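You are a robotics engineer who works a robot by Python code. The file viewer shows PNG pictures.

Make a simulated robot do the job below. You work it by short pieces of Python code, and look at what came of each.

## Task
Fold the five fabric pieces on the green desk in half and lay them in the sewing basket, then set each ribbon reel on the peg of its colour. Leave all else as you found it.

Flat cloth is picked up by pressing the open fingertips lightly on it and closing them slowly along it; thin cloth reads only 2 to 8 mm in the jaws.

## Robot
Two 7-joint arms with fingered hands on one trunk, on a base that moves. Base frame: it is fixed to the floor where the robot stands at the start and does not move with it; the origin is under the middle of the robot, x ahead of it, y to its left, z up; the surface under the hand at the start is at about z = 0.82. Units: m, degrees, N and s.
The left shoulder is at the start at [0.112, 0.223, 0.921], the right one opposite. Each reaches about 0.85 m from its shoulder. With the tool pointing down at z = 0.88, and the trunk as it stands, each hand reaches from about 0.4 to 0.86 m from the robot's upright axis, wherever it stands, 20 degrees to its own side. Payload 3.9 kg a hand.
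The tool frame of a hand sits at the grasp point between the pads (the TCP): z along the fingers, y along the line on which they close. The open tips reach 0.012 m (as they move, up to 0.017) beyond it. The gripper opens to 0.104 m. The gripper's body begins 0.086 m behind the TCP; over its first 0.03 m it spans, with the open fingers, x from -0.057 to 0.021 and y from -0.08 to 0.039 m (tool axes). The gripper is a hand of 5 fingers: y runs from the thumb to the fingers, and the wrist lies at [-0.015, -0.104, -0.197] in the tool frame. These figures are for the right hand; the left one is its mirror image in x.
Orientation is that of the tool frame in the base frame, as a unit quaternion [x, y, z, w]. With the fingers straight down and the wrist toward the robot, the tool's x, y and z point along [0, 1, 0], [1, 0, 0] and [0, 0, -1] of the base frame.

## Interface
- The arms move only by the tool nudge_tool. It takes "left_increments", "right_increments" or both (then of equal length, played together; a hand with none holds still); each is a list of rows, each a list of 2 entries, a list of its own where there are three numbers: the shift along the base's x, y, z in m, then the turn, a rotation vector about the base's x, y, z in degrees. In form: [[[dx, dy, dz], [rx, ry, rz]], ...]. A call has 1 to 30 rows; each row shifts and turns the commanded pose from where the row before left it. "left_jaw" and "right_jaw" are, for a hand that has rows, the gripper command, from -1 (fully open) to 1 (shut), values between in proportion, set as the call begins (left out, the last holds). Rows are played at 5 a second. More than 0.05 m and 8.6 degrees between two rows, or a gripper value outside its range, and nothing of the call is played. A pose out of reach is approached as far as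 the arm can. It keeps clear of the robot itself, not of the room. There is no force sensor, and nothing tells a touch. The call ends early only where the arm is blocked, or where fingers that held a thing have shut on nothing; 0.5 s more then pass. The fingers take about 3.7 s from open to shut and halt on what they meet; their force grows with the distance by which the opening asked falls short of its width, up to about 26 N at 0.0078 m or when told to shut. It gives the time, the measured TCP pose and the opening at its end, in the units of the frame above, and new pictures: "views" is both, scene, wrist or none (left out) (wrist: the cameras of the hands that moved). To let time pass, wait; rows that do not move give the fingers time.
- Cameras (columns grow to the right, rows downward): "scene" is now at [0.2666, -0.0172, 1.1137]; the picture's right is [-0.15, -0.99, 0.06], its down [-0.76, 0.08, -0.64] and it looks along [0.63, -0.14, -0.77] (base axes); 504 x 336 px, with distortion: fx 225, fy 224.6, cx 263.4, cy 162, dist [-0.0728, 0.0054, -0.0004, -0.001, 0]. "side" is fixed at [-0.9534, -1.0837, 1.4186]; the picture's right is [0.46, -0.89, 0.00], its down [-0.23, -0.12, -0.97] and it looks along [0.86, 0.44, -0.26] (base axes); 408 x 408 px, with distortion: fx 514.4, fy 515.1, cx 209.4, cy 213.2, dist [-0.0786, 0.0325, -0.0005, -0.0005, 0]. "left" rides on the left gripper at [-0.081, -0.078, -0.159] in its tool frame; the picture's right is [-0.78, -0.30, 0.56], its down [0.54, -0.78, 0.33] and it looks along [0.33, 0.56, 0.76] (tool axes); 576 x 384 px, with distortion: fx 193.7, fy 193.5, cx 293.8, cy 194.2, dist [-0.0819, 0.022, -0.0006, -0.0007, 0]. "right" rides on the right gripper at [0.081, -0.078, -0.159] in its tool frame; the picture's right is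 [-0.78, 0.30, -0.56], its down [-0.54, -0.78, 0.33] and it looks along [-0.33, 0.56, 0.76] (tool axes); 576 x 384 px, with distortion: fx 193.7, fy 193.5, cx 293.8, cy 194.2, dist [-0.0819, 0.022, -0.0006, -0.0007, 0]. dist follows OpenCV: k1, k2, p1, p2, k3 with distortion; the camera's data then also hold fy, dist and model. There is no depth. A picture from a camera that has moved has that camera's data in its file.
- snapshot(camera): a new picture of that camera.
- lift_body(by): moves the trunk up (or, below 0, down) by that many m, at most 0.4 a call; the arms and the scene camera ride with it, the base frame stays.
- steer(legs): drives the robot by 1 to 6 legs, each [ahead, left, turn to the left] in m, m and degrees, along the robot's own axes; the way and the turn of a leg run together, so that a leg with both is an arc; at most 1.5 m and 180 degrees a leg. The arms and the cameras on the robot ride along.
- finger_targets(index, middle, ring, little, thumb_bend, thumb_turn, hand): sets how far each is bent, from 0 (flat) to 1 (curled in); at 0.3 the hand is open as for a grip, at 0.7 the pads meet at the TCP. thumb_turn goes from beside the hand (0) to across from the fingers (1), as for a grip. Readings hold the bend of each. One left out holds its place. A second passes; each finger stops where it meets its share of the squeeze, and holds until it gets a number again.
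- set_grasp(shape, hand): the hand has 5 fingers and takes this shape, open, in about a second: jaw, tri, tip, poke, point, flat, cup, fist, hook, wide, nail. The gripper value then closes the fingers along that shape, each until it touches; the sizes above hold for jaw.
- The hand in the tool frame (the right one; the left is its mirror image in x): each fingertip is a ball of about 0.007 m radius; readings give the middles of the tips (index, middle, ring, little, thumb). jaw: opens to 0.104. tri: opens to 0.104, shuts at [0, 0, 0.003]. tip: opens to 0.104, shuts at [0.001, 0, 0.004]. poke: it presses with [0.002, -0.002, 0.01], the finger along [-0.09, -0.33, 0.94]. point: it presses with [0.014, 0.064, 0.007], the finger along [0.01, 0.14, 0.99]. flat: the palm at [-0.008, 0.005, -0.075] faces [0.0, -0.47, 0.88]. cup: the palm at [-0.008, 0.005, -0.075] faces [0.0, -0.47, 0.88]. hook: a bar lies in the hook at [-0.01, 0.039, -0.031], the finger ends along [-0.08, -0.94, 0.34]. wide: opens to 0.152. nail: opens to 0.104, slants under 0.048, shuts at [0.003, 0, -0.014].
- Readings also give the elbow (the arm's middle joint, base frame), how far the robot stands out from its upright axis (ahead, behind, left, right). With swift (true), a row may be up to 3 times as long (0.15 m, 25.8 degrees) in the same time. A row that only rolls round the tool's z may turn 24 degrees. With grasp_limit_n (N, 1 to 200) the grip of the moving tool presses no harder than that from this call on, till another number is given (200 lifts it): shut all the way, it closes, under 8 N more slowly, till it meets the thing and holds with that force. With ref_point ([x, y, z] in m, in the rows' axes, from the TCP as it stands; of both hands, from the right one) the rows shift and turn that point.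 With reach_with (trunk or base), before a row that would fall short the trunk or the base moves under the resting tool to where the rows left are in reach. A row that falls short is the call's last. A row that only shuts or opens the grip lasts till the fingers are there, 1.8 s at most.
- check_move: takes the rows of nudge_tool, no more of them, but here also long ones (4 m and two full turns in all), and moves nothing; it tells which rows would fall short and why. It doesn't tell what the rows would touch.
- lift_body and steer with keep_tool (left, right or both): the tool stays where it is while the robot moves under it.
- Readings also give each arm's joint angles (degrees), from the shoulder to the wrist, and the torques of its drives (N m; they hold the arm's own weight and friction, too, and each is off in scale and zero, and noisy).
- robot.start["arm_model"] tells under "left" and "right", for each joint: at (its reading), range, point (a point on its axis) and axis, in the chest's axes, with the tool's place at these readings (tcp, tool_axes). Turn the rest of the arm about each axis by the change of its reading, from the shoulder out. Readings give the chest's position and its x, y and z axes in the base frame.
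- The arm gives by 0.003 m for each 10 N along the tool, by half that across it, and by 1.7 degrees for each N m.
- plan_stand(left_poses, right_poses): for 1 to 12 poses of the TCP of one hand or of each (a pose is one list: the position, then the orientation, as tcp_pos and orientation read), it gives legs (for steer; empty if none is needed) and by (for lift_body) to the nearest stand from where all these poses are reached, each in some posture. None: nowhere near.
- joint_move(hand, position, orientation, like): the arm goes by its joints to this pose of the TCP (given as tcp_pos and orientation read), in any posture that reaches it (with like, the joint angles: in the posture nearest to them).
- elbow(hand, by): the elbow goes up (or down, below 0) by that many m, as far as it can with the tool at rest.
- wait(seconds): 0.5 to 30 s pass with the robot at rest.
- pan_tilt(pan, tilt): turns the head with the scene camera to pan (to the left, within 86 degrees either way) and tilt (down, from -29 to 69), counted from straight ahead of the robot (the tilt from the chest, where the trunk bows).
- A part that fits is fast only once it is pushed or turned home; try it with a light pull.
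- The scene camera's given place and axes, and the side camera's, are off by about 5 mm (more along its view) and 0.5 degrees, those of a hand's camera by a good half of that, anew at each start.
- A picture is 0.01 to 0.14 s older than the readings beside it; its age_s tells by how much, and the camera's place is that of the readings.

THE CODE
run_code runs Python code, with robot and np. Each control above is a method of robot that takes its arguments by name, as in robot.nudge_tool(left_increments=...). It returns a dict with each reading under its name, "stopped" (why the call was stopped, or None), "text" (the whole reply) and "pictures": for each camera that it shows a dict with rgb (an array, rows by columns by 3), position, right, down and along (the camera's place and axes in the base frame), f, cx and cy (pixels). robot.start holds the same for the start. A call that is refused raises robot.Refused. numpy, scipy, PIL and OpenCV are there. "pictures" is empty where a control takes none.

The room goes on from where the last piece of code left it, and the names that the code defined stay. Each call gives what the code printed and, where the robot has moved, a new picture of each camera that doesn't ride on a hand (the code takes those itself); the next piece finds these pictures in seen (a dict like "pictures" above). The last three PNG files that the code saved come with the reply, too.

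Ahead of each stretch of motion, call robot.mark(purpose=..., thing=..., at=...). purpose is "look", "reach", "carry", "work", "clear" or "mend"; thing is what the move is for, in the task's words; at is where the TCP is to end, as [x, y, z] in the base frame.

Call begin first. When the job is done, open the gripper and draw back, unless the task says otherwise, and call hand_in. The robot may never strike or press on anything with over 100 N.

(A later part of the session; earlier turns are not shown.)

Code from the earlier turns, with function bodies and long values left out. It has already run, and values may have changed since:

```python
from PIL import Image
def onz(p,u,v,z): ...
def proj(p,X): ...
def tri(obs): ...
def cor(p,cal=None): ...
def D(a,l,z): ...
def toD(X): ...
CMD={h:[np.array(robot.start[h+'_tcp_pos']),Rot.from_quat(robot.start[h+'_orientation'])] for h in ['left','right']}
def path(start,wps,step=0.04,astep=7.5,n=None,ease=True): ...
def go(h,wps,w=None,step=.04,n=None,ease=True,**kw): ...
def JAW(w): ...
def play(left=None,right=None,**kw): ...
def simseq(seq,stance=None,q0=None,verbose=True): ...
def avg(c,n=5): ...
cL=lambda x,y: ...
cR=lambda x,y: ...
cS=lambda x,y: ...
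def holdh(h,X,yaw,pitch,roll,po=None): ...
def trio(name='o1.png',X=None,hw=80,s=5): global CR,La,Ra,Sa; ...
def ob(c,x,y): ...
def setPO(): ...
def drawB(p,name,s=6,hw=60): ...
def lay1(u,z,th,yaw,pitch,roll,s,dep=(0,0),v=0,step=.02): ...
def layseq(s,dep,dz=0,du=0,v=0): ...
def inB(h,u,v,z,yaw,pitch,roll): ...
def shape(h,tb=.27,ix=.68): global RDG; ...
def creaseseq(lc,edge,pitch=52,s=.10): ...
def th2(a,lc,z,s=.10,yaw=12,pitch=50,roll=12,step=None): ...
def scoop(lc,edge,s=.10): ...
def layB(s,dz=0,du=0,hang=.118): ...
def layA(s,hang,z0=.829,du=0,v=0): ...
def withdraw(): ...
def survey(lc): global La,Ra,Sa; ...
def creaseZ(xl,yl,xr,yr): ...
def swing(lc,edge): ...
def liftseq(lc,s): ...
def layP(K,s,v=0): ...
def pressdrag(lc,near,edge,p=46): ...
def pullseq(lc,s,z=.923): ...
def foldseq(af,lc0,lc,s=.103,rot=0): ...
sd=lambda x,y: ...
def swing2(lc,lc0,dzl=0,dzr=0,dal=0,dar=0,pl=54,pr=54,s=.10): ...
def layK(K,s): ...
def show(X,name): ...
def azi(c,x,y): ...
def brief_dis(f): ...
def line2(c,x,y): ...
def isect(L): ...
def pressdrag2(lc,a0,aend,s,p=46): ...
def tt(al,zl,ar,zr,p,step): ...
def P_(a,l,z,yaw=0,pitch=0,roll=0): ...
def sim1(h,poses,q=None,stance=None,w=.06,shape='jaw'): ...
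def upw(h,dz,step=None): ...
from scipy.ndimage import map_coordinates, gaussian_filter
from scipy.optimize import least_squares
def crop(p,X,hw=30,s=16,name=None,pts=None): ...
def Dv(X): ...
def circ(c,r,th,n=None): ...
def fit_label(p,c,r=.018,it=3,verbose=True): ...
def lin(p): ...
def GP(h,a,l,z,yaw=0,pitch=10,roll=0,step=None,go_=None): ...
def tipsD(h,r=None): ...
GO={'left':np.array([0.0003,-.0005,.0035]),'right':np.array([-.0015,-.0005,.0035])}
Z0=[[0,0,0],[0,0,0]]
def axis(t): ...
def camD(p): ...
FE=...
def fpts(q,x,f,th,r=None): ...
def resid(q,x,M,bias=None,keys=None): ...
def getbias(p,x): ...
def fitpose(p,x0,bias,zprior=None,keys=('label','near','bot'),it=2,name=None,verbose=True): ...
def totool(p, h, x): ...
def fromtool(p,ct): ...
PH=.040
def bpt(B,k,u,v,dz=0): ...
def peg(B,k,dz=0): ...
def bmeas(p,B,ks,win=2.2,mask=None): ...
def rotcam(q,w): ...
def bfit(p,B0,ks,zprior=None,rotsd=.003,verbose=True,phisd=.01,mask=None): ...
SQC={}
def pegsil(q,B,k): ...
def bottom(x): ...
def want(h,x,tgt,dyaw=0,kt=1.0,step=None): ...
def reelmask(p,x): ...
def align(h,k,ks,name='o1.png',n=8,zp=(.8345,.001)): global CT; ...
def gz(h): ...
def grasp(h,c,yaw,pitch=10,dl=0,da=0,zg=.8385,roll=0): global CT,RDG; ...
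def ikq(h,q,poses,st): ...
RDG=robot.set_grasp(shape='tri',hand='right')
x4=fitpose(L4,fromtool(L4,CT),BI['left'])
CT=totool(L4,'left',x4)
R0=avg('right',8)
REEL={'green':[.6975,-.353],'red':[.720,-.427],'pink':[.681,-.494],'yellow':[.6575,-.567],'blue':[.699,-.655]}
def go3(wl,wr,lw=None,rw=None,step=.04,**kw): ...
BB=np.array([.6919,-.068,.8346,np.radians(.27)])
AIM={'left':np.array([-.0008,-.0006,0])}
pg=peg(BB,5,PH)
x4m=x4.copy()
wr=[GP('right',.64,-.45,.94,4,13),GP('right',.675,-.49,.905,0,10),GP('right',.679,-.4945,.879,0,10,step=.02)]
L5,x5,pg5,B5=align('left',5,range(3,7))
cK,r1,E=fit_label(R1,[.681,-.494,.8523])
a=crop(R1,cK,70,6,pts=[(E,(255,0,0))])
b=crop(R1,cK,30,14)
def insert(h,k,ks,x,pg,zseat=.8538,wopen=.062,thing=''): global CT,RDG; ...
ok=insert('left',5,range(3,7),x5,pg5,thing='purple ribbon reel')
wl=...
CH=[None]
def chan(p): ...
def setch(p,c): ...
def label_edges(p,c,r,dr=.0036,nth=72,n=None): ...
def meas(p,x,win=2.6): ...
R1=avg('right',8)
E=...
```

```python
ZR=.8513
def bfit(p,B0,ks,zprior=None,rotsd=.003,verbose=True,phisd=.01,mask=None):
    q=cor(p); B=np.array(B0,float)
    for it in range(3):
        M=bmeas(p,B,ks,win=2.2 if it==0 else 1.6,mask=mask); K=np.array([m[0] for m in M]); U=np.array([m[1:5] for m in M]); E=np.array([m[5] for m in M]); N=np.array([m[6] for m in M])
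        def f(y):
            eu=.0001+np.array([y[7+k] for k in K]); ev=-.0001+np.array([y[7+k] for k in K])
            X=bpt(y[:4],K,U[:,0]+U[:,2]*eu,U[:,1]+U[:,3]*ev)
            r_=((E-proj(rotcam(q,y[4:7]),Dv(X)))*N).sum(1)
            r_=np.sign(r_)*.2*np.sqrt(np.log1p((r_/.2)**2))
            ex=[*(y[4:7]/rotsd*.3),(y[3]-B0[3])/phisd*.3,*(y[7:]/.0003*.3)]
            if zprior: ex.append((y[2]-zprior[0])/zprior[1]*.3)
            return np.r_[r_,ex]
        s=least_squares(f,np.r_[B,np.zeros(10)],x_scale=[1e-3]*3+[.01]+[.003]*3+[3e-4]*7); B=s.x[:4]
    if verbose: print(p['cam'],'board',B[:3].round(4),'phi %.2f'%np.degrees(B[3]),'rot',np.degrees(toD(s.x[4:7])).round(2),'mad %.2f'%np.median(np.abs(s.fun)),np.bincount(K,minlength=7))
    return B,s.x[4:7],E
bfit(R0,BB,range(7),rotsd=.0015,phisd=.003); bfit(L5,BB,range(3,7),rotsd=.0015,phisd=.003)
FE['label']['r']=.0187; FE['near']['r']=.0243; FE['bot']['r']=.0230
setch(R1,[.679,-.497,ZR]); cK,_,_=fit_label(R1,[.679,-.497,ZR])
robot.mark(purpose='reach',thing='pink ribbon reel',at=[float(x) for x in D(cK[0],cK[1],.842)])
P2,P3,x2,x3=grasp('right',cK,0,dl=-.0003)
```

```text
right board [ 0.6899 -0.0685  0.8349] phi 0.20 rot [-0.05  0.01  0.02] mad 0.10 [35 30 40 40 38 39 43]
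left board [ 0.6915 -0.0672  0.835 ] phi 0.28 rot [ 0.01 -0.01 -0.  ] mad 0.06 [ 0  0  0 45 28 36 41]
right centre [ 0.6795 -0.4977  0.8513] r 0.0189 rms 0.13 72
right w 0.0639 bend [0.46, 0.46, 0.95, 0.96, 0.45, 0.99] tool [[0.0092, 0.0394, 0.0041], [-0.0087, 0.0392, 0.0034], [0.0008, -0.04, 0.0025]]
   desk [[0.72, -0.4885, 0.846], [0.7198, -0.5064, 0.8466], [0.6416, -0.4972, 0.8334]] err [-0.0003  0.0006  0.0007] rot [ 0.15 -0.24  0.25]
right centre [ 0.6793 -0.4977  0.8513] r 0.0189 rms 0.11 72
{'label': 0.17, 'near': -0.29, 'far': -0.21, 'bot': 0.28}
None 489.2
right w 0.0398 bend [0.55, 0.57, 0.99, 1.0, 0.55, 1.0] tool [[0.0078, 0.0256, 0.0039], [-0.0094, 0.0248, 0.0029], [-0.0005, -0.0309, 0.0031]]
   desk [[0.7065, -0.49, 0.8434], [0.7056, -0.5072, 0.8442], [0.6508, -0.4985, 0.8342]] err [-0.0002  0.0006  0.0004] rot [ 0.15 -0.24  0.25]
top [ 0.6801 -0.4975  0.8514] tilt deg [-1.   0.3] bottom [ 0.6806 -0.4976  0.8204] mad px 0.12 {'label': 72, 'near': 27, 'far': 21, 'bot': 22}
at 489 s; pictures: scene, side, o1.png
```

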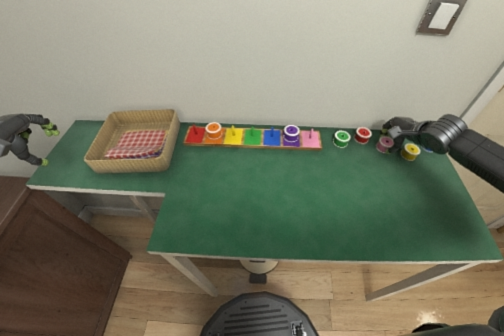

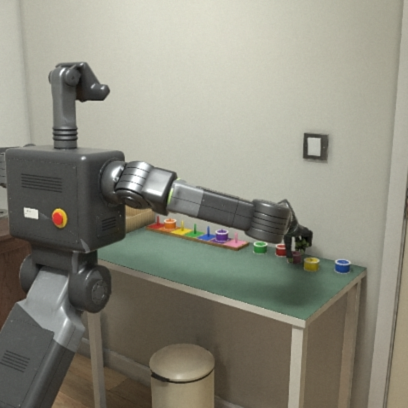

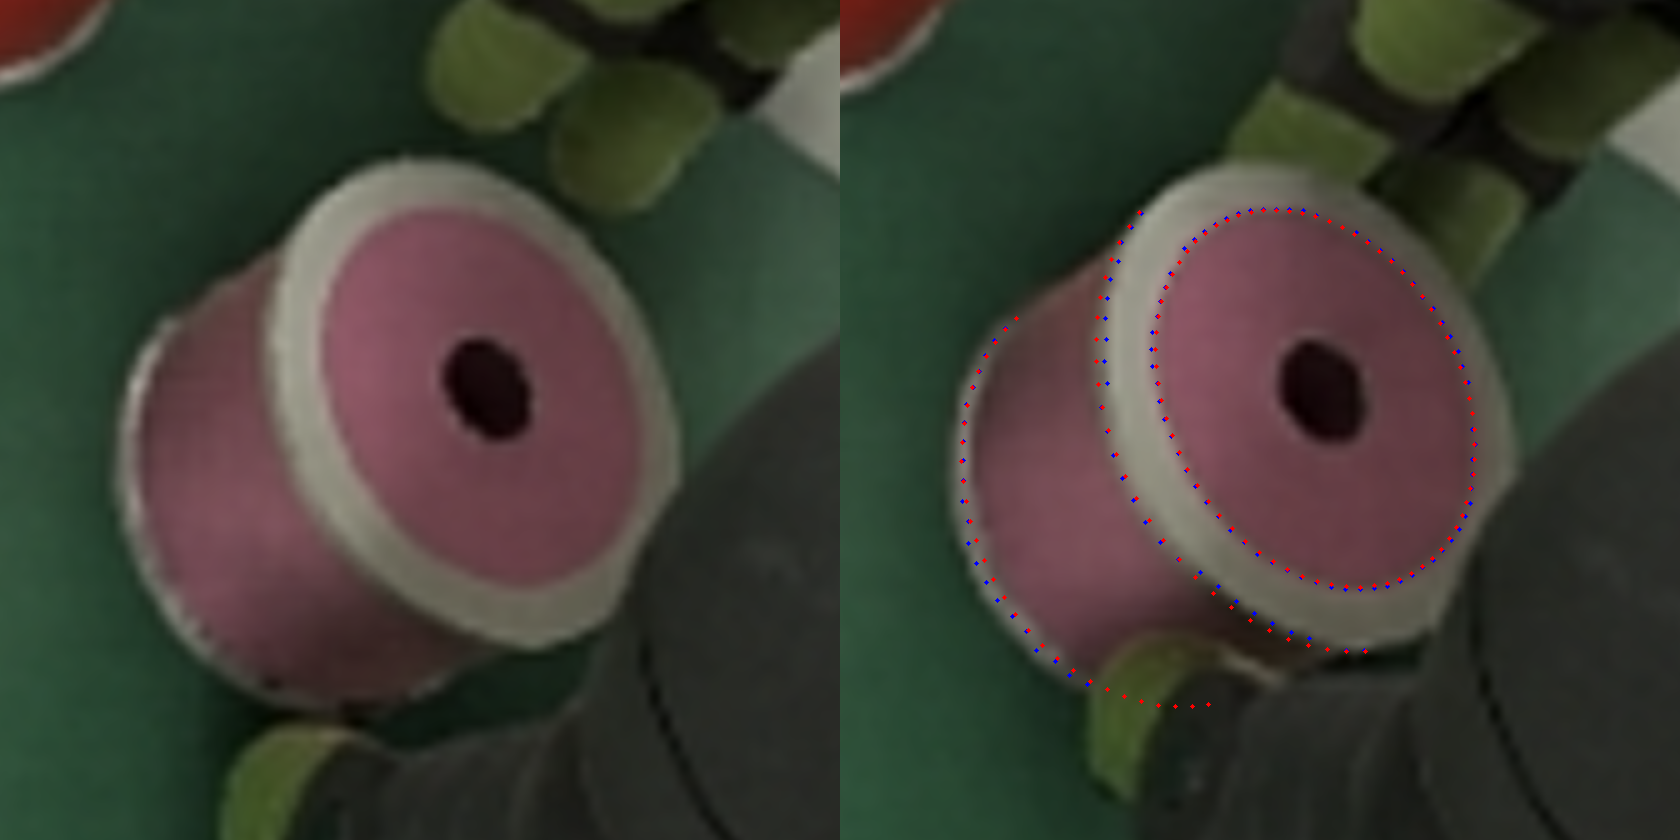

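```python
AIM['right']=np.array([0,0,0.]); OFFR=np.array([-.001,-.001,0])
def carry(h,x,k,dyaw,thing,kt=.7):
    pg=peg(BB,k,PH)+OFFR; b=bottom(x); sg=np.sign(pg[1]-b[1]); L=abs(pg[1]-b[1])
    robot.mark(purpose='carry',thing=thing,at=[float(v) for v in D(pg[0],pg[1],.857)])
    wl=[want(h,x,[b[0]-.002,b[1]+sg*.002,b[2]+.036],kt=0,step=.013),
        want(h,x,[min(b[0],.69)-.008,b[1]+sg*min(.05,L*.22),.891],dyaw*.2,kt*.4,step=.028),
        want(h,x,[.685,pg[1]-sg*min(.075,L*.3),.903],dyaw*.85,kt,step=.046),
        want(h,x,pg+[-.002,-sg*.013,.024],dyaw,kt,step=.024),
        want(h,x,pg+AIM[h]+[0,0,.011],dyaw,kt,step=.011)]
    sim1(h,[w[:2] for w in wl],w=.045,shape='tip')
    r=go(h,wl,quiet=True); tipsD(h)
carry('right',x3,6,8,'pink ribbon reel')
R5,x5,pg5,B5=align('right',6,range(3,7))
```

```text
r [ 0.679 -0.496  0.878] q [52, 73, -57, 94, 51, -44, 40] e0.000 el [0.26, -0.63, 1.09] lamp 1.35 wall 0.040 bask 0.586
r [ 0.673 -0.448  0.913] q [56, 71, -56, 101, 49, -53, 43] e0.000 el [0.28, -0.62, 1.09] lamp 1.35 wall 0.046 bask 0.553
r [ 0.686 -0.329  0.925] q [62, 56, -58, 102, 43, -64, 47] e0.000 el [0.34, -0.57, 1.06] lamp 1.29 wall 0.034 bask 0.456
r [ 0.696 -0.269  0.92 ] q [64, 47, -60, 99, 39, -68, 49] e0.000 el [0.37, -0.53, 1.05] lamp 1.26 wall 0.024 bask 0.403
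r [ 0.698 -0.256  0.907] q [63, 45, -61, 98, 36, -67, 50] e0.000 el [0.38, -0.52, 1.04] lamp 1.25 wall 0.022 bask 0.385
right w 0.0388 bend [0.55, 0.56, 1.0, 1.0, 0.54, 1.0] tool [[0.0078, 0.0256, 0.0039], [-0.009, 0.025, 0.0039], [-0.0005, -0.0309, 0.0031]]
   desk [[0.7227, -0.244, 0.908], [0.7244, -0.2608, 0.9078], [0.6685, -0.26, 0.8995]] err [0.0002 0.0005 0.0002] rot [ 0.08 -0.07  0.  ]
top [ 0.6972 -0.255   0.9164] tilt deg [-0.2 -0.2] bottom [ 0.6973 -0.2549  0.8854] mad px 0.11 {'label': 72, 'near': 25, 'far': 19, 'bot': 19}
right board [ 0.6917 -0.0695  0.8349] phi 0.25 rot [-0.01  0.05  0.01] mad 0.06 [ 0  0  0 51 52 25 27]
peg top [ 0.6983 -0.2555  0.8749] reel bottom [ 0.6973 -0.2549  0.8854] peg - reel mm [  1.   -0.6 -10.5]
at 493 s; pictures: scene, side, o1.png
```

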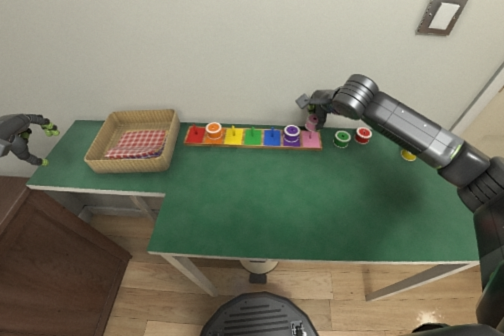

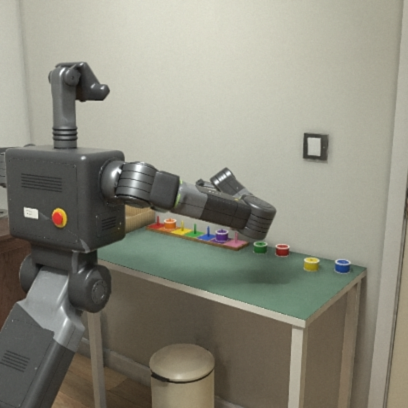

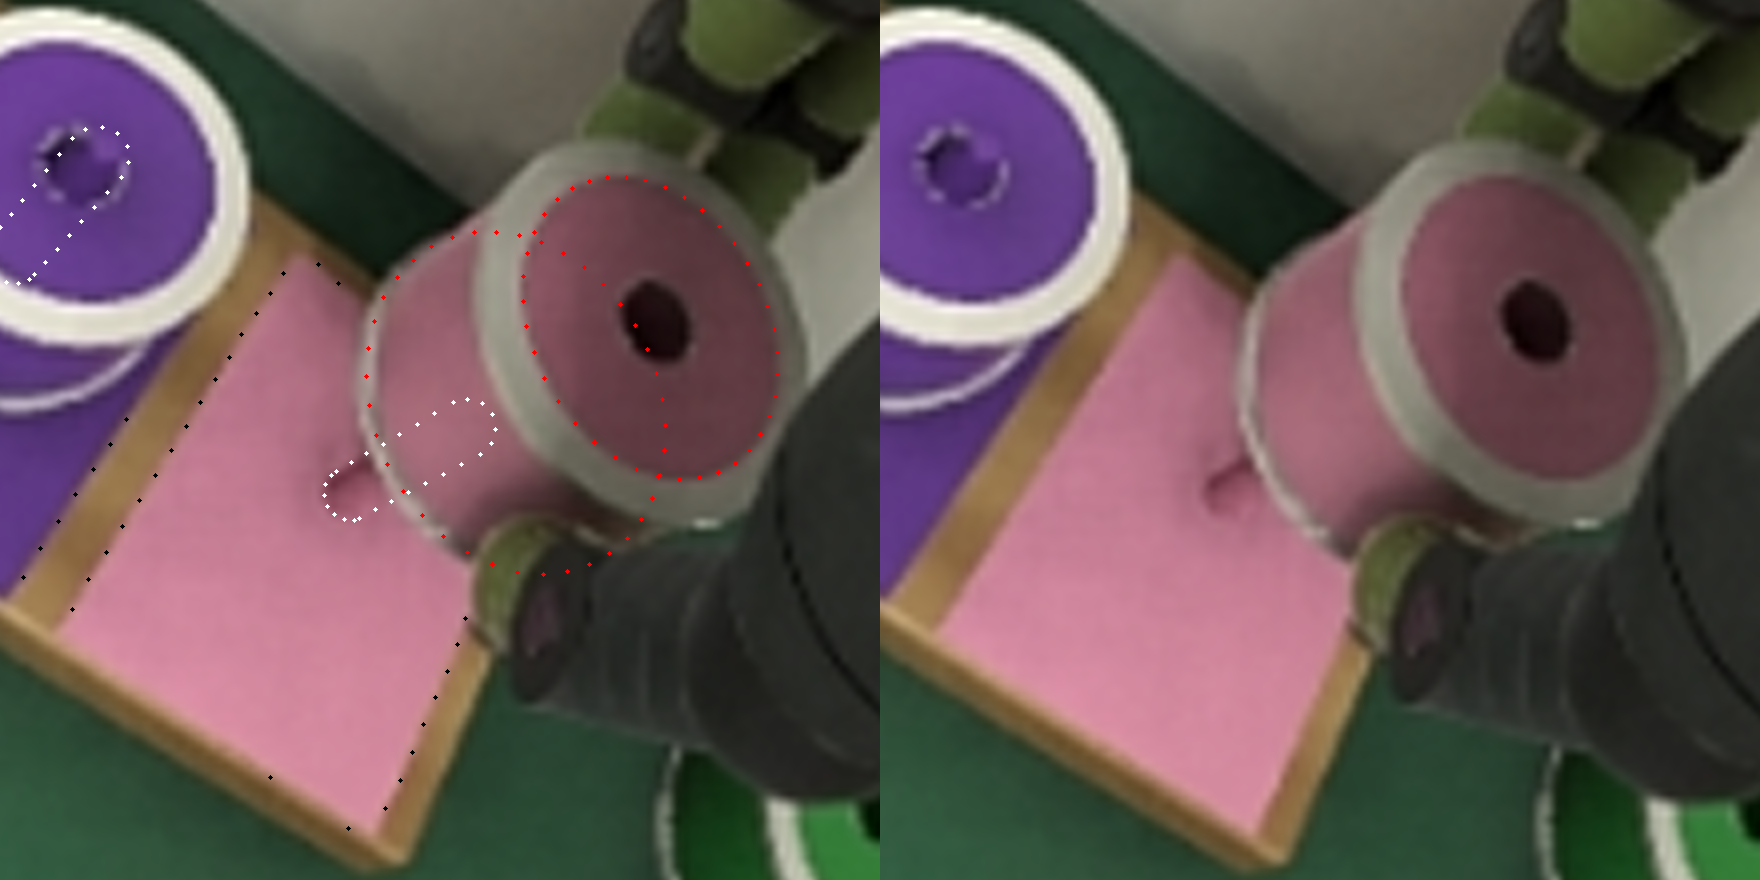

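```python
ok=insert('right',6,range(3,7),x5,pg5,thing='pink ribbon reel'); print(ok)
```

```text
top [ 0.6986 -0.2559  0.8941] tilt deg [-0.1 -0.2] bottom [ 0.6987 -0.2558  0.8631] mad px 0.11 {'label': 72, 'near': 24, 'far': 17, 'bot': 20}
right board [ 0.692  -0.0688  0.8344] phi 0.25 rot [-0.    0.06  0.01] mad 0.08 [ 0  0  0 50 52 26 22]
peg top [ 0.6985 -0.2548  0.8745] reel bottom [ 0.6987 -0.2558  0.8631] peg - reel mm [-0.1  1.  11.4]
shift in the fingers mm [-0.  -0.   0.1]
top [ 0.6986 -0.2558  0.867 ] tilt deg [0.4 0.6] bottom [ 0.6984 -0.2561  0.836 ] mad px 0.10 {'label': 72, 'near': 28, 'far': 24, 'bot': 20}
right board [ 0.6919 -0.0693  0.8346] phi 0.23 rot [0.   0.06 0.01] mad 0.08 [ 0  0  0 50 50 24 20]
peg top [ 0.6984 -0.2553  0.8747] reel bottom [ 0.6984 -0.2561  0.836 ] peg - reel mm [-0.1  0.9 38.7]
None 498.2 0.0629
top [ 0.6989 -0.2555  0.865 ] tilt deg [-0.4 -0.1] bottom [ 0.6991 -0.2555  0.834 ] mad px 0.16 {'label': 72, 'near': 27, 'far': 22, 'bot': 22}
right board [ 0.6919 -0.0689  0.8349] phi 0.25 rot [-0.02  0.06  0.01] mad 0.08 [ 0  0  0 50 50 26 17]
peg top [ 0.6985 -0.2549  0.875 ] reel bottom [ 0.6991 -0.2555  0.834 ] peg - reel mm [-0.7  0.6 40.9]
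True
at 498 s; pictures: scene, side, o2.png, o1.png
```

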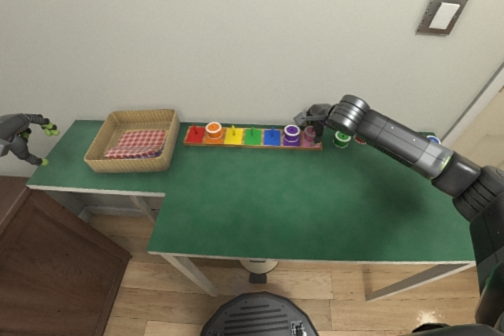

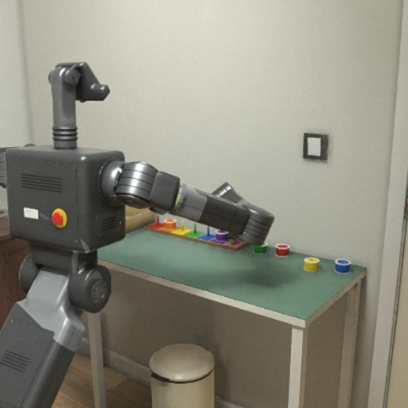

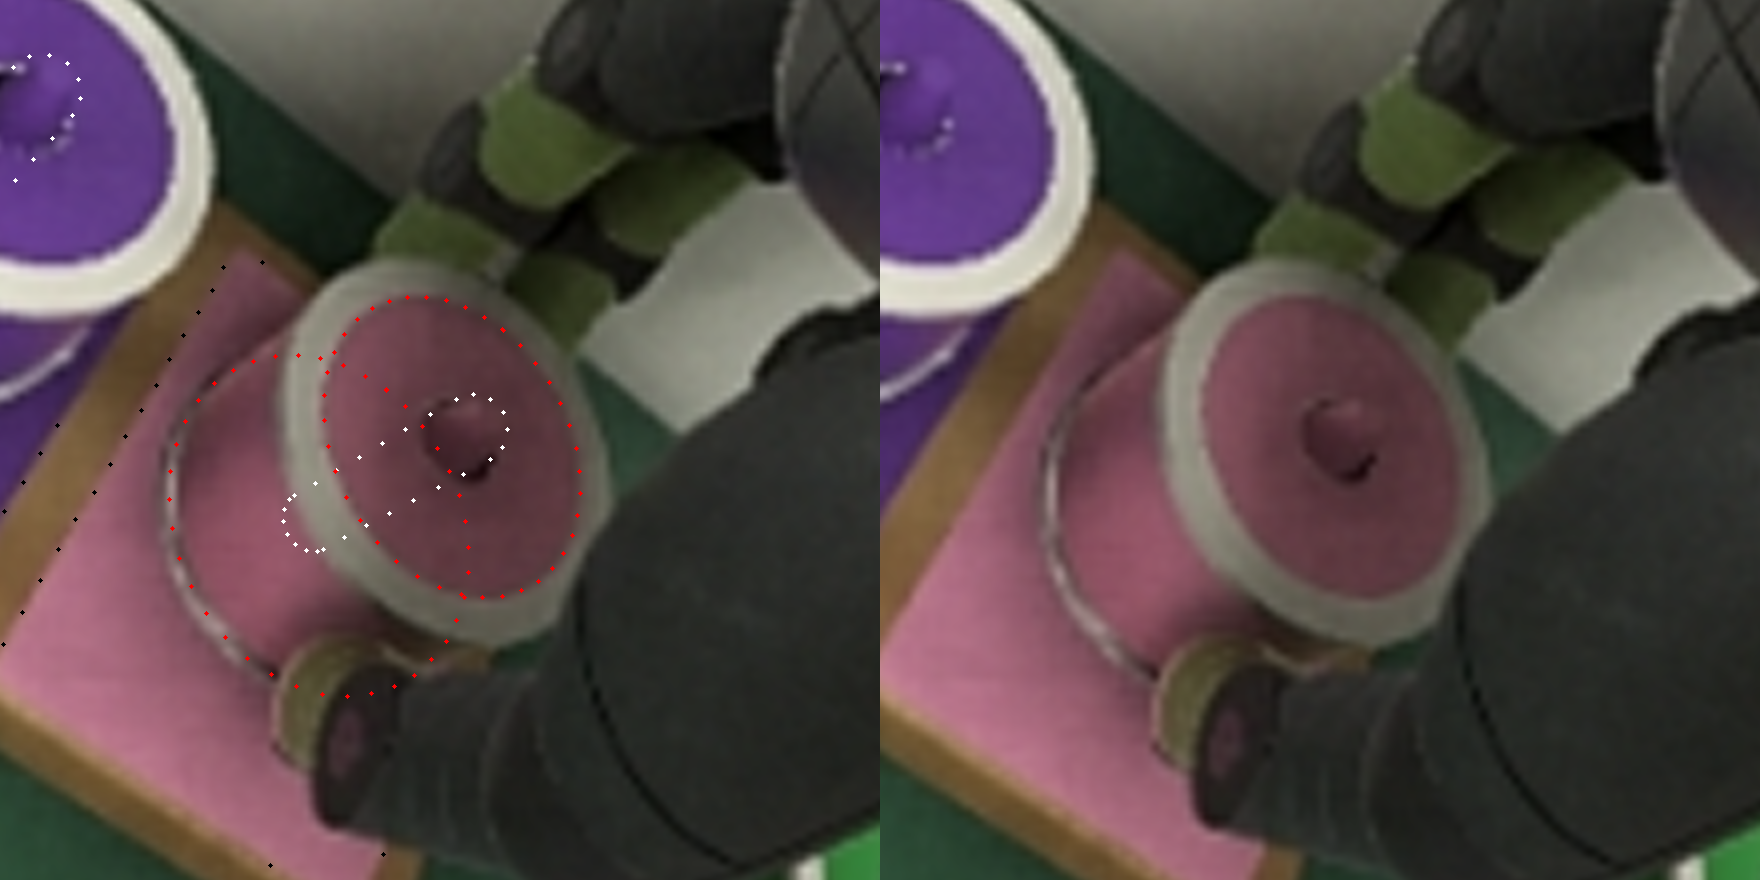

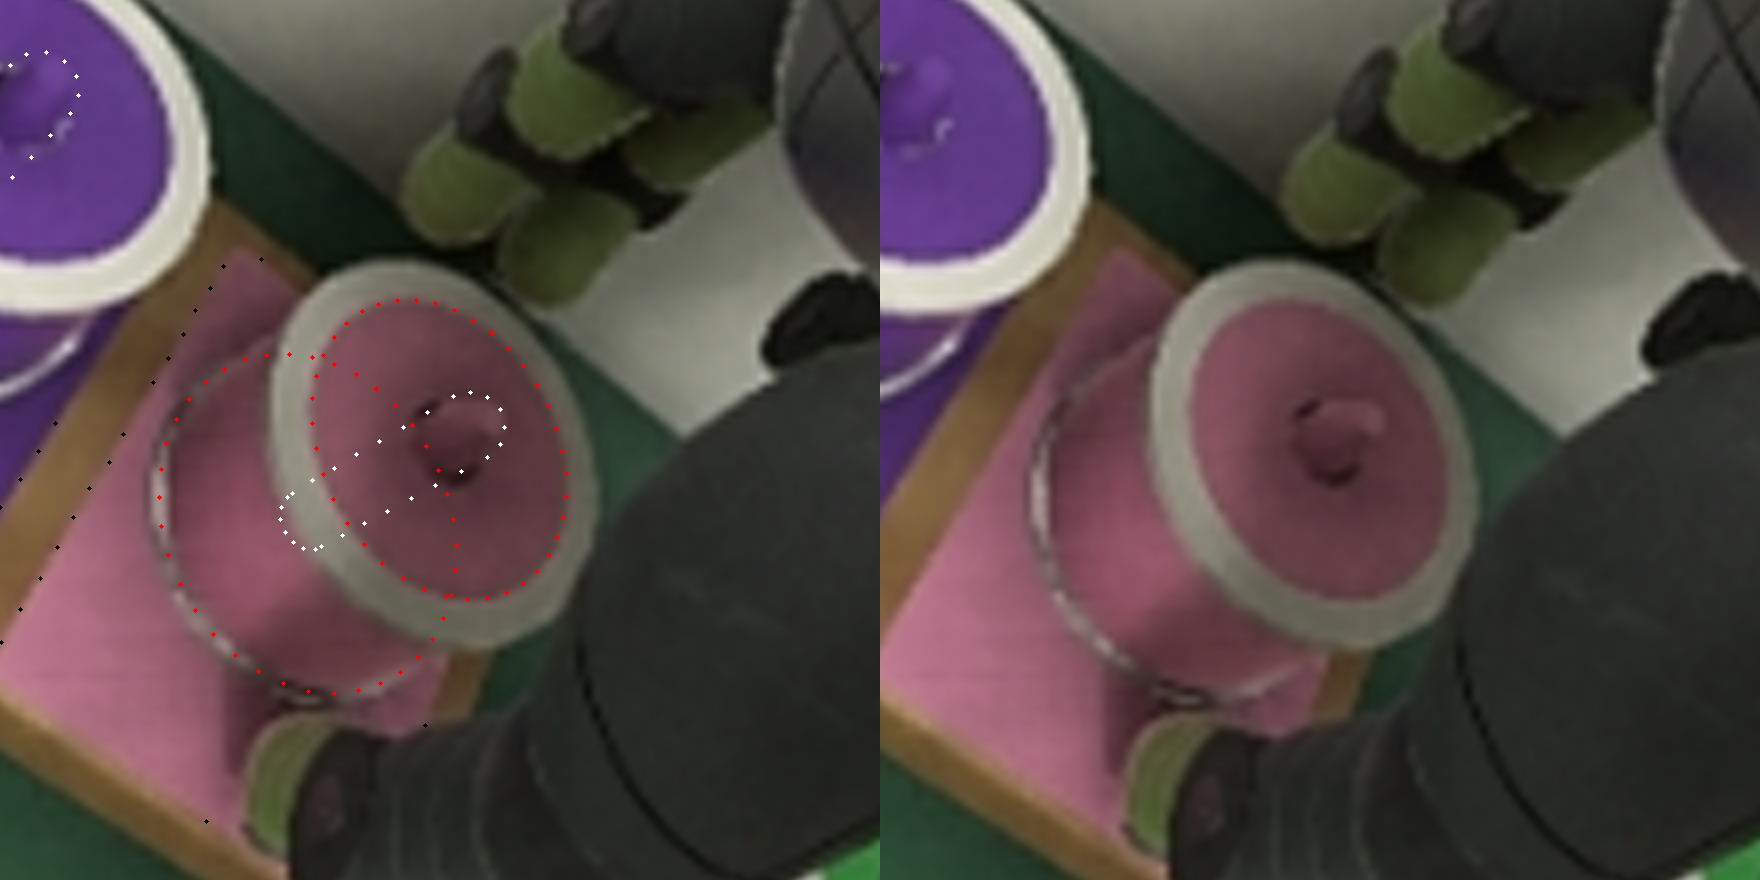

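```python
AIM['right']=np.array([.0003,-.0003,0]); OFFR=np.array([0,-.001,0]); GO['right']=np.array([.0003,-.001,.0035])
def fetch(h,nm,yaw,pitch=10,dahov=-.001):
    c=REEL[nm]; g=gz(h); sg=np.sign(c[1]-g[1]); L=abs(c[1]-g[1])
    y0=np.degrees(np.arctan2(*toD(CMD[h][1].apply([0,1,0]))[[1,0]]))
    robot.mark(purpose='reach',thing=nm+' ribbon reel',at=[float(v) for v in D(c[0],c[1],.842)])
    wl=[(CMD[h][0]+D(-.001,0,.036),CMD[h][1],.014),GP(h,g[0]-.008,g[1]+sg*min(.04,L*.3),.91,y0+(yaw-y0)*.15,10,step=.026)]
    if L>.2: wl.append(GP(h,min(c[0],.69)-.01,c[1]-sg*.07,.912,y0+(yaw-y0)*.85,pitch,step=.046))
    wl+=[GP(h,c[0]-.004,c[1]-sg*.016,.897,yaw,pitch,step=.026),GP(h,c[0]+dahov,c[1]-.0005,.879,yaw,pitch,step=.014)]
    sim1(h,[w[:2] for w in wl],w=.064,shape='tip')
    r=go(h,wl,quiet=True); tipsD(h)
    p=avg(h,8); setch(p,[*c,ZR]); c1,r1,E=fit_label(p,[*c,ZR])
    Image.fromarray(np.hstack([crop(p,c1,70,6,pts=[(E,(255,0,255))]),crop(p,c1,30,14)])).save('o2.png')
    good=abs(r1-.0187)<.0006 and np.hypot(c1[0]-c[0],c1[1]-c[1])<.006
    return p,c1,good
REEL['green']=[.6965,-.3575]
p,c1,good=fetch('right','green',3)
if good: P2,P3,x2,x3=grasp('right',c1,3,dl=-.0004)
```

```text
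r [ 0.698 -0.256  0.894] q [63, 46, -63, 98, 36, -65, 52] e0.000 el [0.37, -0.52, 1.04] lamp 1.25 wall 0.018 bask 0.380
r [ 0.691 -0.287  0.914] q [64, 51, -61, 101, 38, -66, 51] e0.000 el [0.36, -0.55, 1.05] lamp 1.27 wall 0.025 bask 0.413
r [ 0.693 -0.342  0.901] q [61, 57, -61, 101, 39, -62, 52] e0.000 el [0.34, -0.57, 1.06] lamp 1.30 wall 0.022 bask 0.451
r [ 0.696 -0.358  0.883] q [59, 58, -61, 99, 38, -58, 51] e0.000 el [0.33, -0.58, 1.06] lamp 1.30 wall 0.019 bask 0.460
right w 0.0629 bend [0.46, 0.46, 0.95, 0.96, 0.46, 1.0] tool [[0.0085, 0.0379, 0.0046], [-0.0097, 0.0383, 0.0039], [0.0, -0.0402, 0.002]]
   desk [[0.7338, -0.3472, 0.8852], [0.735, -0.3654, 0.886], [0.657, -0.3598, 0.8741]] err [0.0003 0.0006 0.0005] rot [-0.1  -0.09  0.  ]
right centre [ 0.6969 -0.3565  0.8513] r 0.0188 rms 0.12 72
right w 0.0629 bend [0.46, 0.46, 0.95, 0.96, 0.46, 1.0] tool [[0.0085, 0.0379, 0.0046], [-0.0097, 0.0383, 0.0039], [0.0, -0.0402, 0.002]]
   desk [[0.735, -0.3459, 0.8449], [0.7362, -0.364, 0.8457], [0.6581, -0.3583, 0.834]] err [0.0001 0.0008 0.0008] rot [-0.11  0.08 -0.07]
right centre [ 0.6965 -0.3561  0.8513] r 0.0188 rms 0.10 72
{'label': 0.14, 'near': 0.04, 'far': -0.22, 'bot': 0.12}
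None 504.5
right w 0.0415 bend [0.55, 0.56, 0.98, 0.99, 0.53, 1.0] tool [[0.009, 0.0269, 0.0037], [-0.008, 0.0255, 0.0036], [0.0001, -0.0299, 0.0031]]
   desk [[0.7239, -0.346, 0.844], [0.7234, -0.363, 0.8438], [0.6684, -0.3578, 0.8346]] err [-0.      0.0007  0.0008] rot [-0.1  -0.09  0.  ]
top [ 0.6973 -0.3562  0.8515] tilt deg [-0.9  0.5] bottom [ 0.6978 -0.3565  0.8205] mad px 0.10 {'label': 72, 'near': 28, 'far': 27, 'bot': 22}
at 504 s; pictures: scene, side, o2.png, o1.png
```

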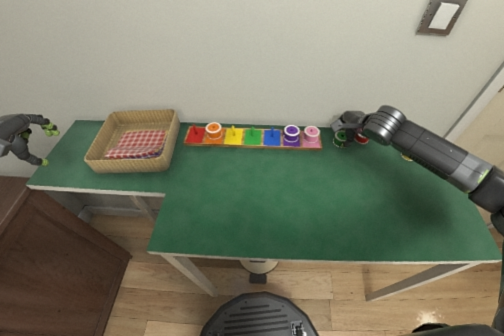

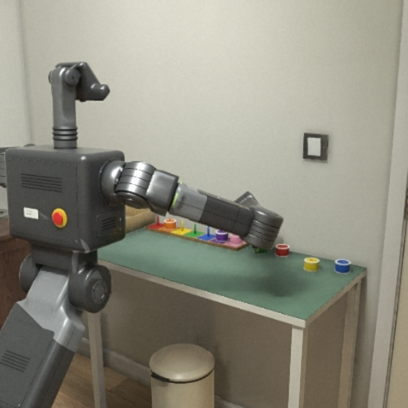

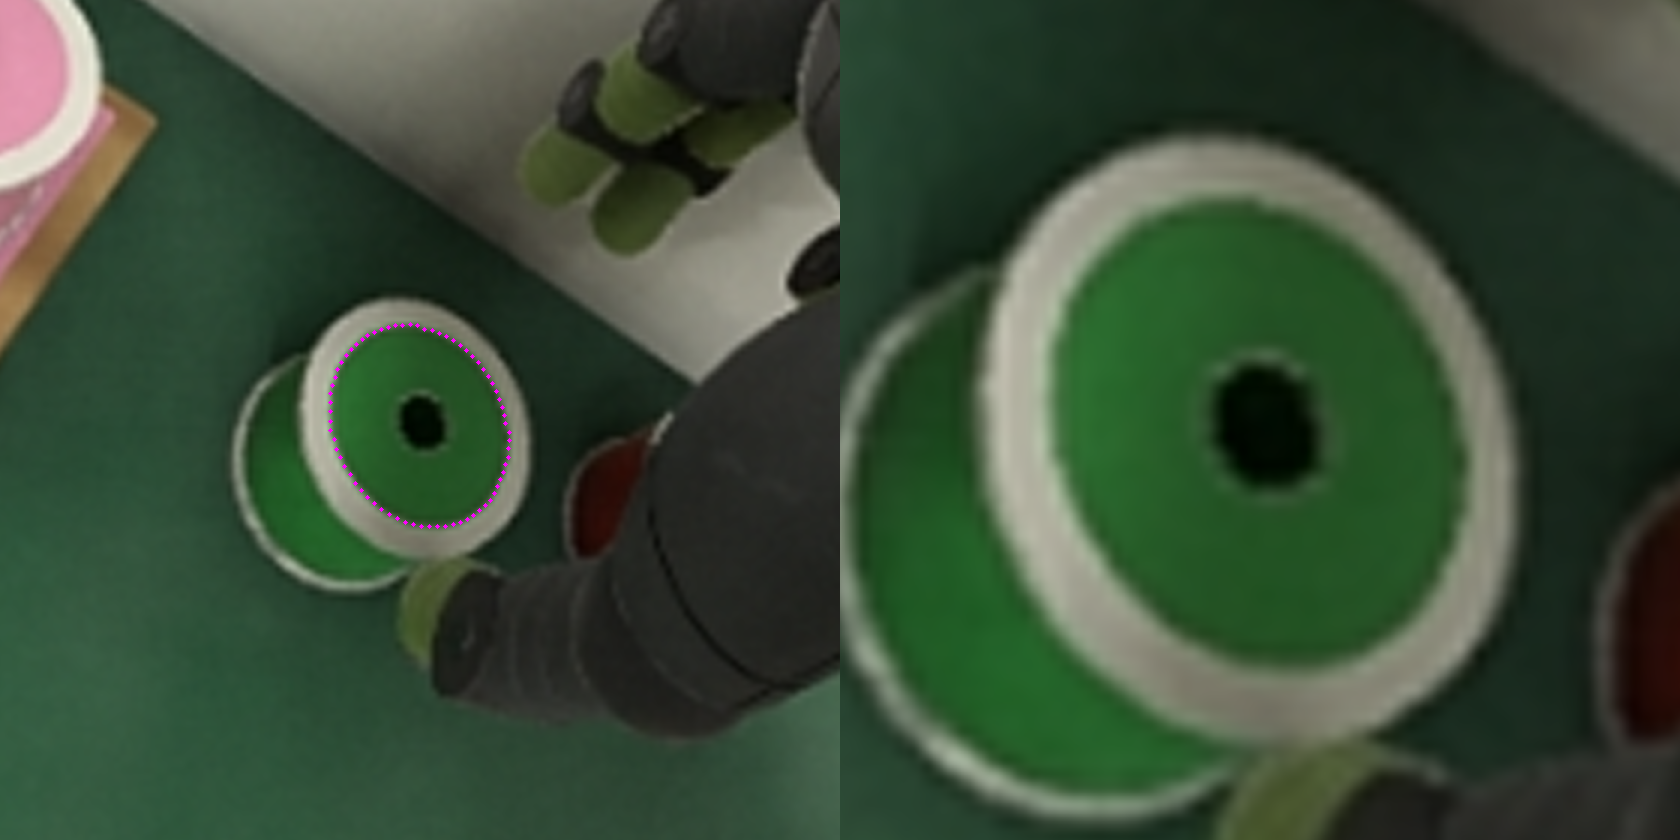

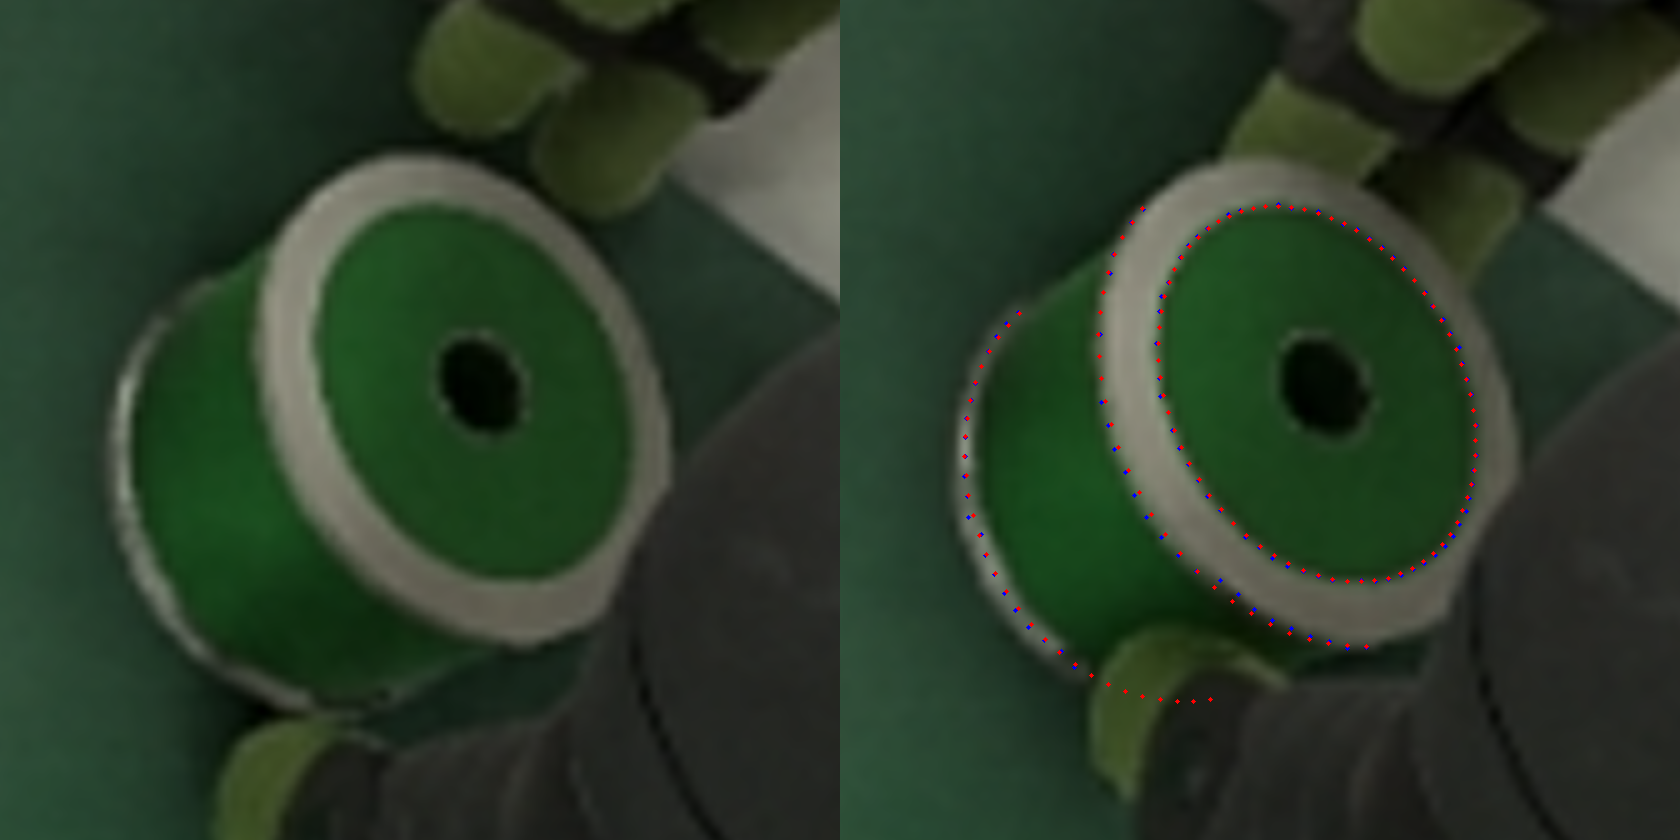

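```python
carry('right',x3,3,12,'green ribbon reel')
R5,x5,pg5,B5=align('right',3,range(0,5))
```

```text
r [ 0.695 -0.355  0.878] q [58, 57, -60, 99, 37, -58, 51] e0.000 el [0.33, -0.57, 1.05] lamp 1.30 wall 0.024 bask 0.456
r [ 0.682 -0.307  0.913] q [62, 54, -60, 104, 38, -66, 52] e0.000 el [0.35, -0.56, 1.06] lamp 1.28 wall 0.038 bask 0.429
r [ 0.685 -0.145  0.925] q [68, 32, -65, 96, 34, -73, 53] e0.000 el [0.42, -0.45, 1.04] lamp 1.18 wall 0.036 bask 0.309
r [ 0.695 -0.083  0.92 ] q [70, 22, -67, 87, 32, -72, 53] e0.000 el [0.43, -0.4, 1.04] lamp 1.13 wall 0.026 bask 0.252
r [ 0.698 -0.07   0.907] q [70, 20, -67, 84, 30, -71, 54] e0.000 el [0.43, -0.39, 1.04] lamp 1.12 wall 0.024 bask 0.238
right w 0.0415 bend [0.55, 0.56, 1.0, 1.0, 0.53, 1.0] tool [[0.009, 0.0269, 0.0037], [-0.008, 0.0255, 0.0036], [0.0001, -0.0299, 0.0031]]
   desk [[0.7216, -0.0538, 0.9085], [0.7246, -0.0706, 0.9084], [0.6697, -0.077, 0.8999]] err [0.0001 0.0006 0.0006] rot [-0.32 -0.03  0.06]
top [ 0.697  -0.0688  0.9172] tilt deg [0.1 0.9] bottom [ 0.6969 -0.0693  0.8862] mad px 0.13 {'label': 72, 'near': 26, 'far': 17, 'bot': 21}
right board [ 0.6924 -0.0693  0.8354] phi 0.23 rot [-0.02  0.05  0.01] mad 0.06 [43 22 48 35 28  0  0]
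peg top [ 0.6981 -0.0693  0.8755] reel bottom [ 0.6969 -0.0693  0.8862] peg - reel mm [  1.2   0.  -10.7]
at 509 s; pictures: scene, side, o1.png
```

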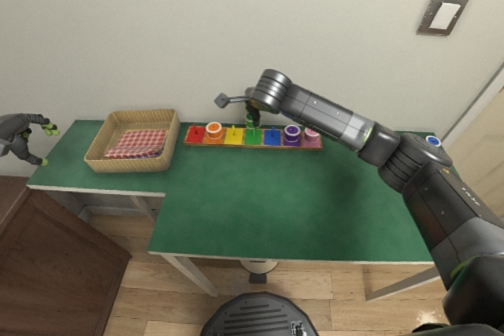

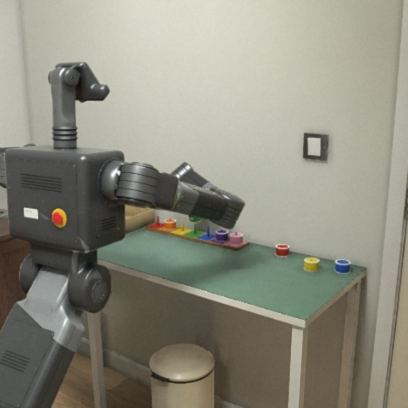

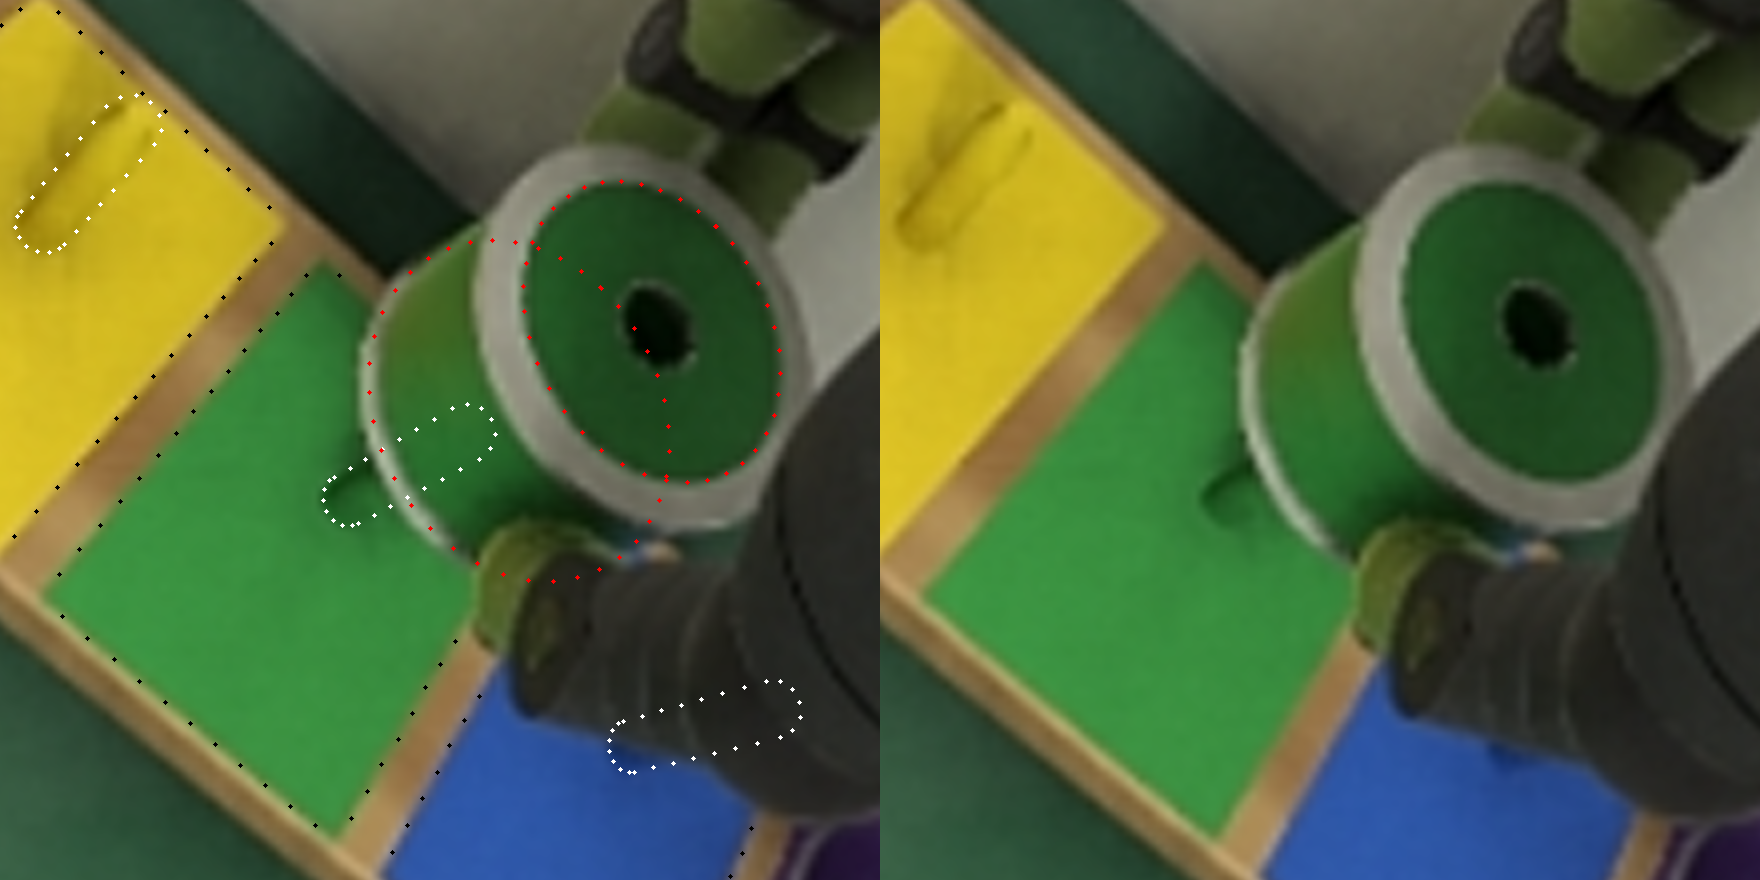

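```python
ok=insert('right',3,range(0,5),x5,pg5,zseat=.853,thing='green ribbon reel'); print(ok)
```

```text
top [ 0.6983 -0.0695  0.8942] tilt deg [0.3 0. ] bottom [ 0.6982 -0.0695  0.8632] mad px 0.11 {'label': 72, 'near': 27, 'far': 18, 'bot': 22}
right board [ 0.6926 -0.0691  0.835 ] phi 0.24 rot [-0.02  0.07  0.01] mad 0.07 [42 25 46 32 24  0  0]
peg top [ 0.6984 -0.069   0.8751] reel bottom [ 0.6982 -0.0695  0.8632] peg - reel mm [ 0.2  0.5 11.9]
shift in the fingers mm [-0.2  0.2  0.2]
top [ 0.6988 -0.0696  0.8665] tilt deg [ 0.3 -0.4] bottom [ 0.6987 -0.0694  0.8355] mad px 0.10 {'label': 72, 'near': 26, 'far': 24, 'bot': 20}
right board [ 0.6924 -0.0689  0.8348] phi 0.22 rot [0.01 0.07 0.01] mad 0.08 [43 29 50 26 23  0  0]
peg top [ 0.6982 -0.0689  0.875 ] reel bottom [ 0.6987 -0.0694  0.8355] peg - reel mm [-0.5  0.5 39.5]
None 513.8 0.0605
top [ 0.6989 -0.0695  0.8653] tilt deg [-0.2 -0. ] bottom [ 0.699  -0.0695  0.8343] mad px 0.10 {'label': 72, 'near': 25, 'far': 29, 'bot': 22}
right board [ 0.6923 -0.069   0.835 ] phi 0.22 rot [0.   0.06 0.01] mad 0.07 [43 30 50 21 20  0  0]
peg top [ 0.6981 -0.069   0.8751] reel bottom [ 0.699  -0.0695  0.8343] peg - reel mm [-0.9  0.5 40.8]
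True
at 514 s; pictures: scene, side, o2.png, o1.png
```

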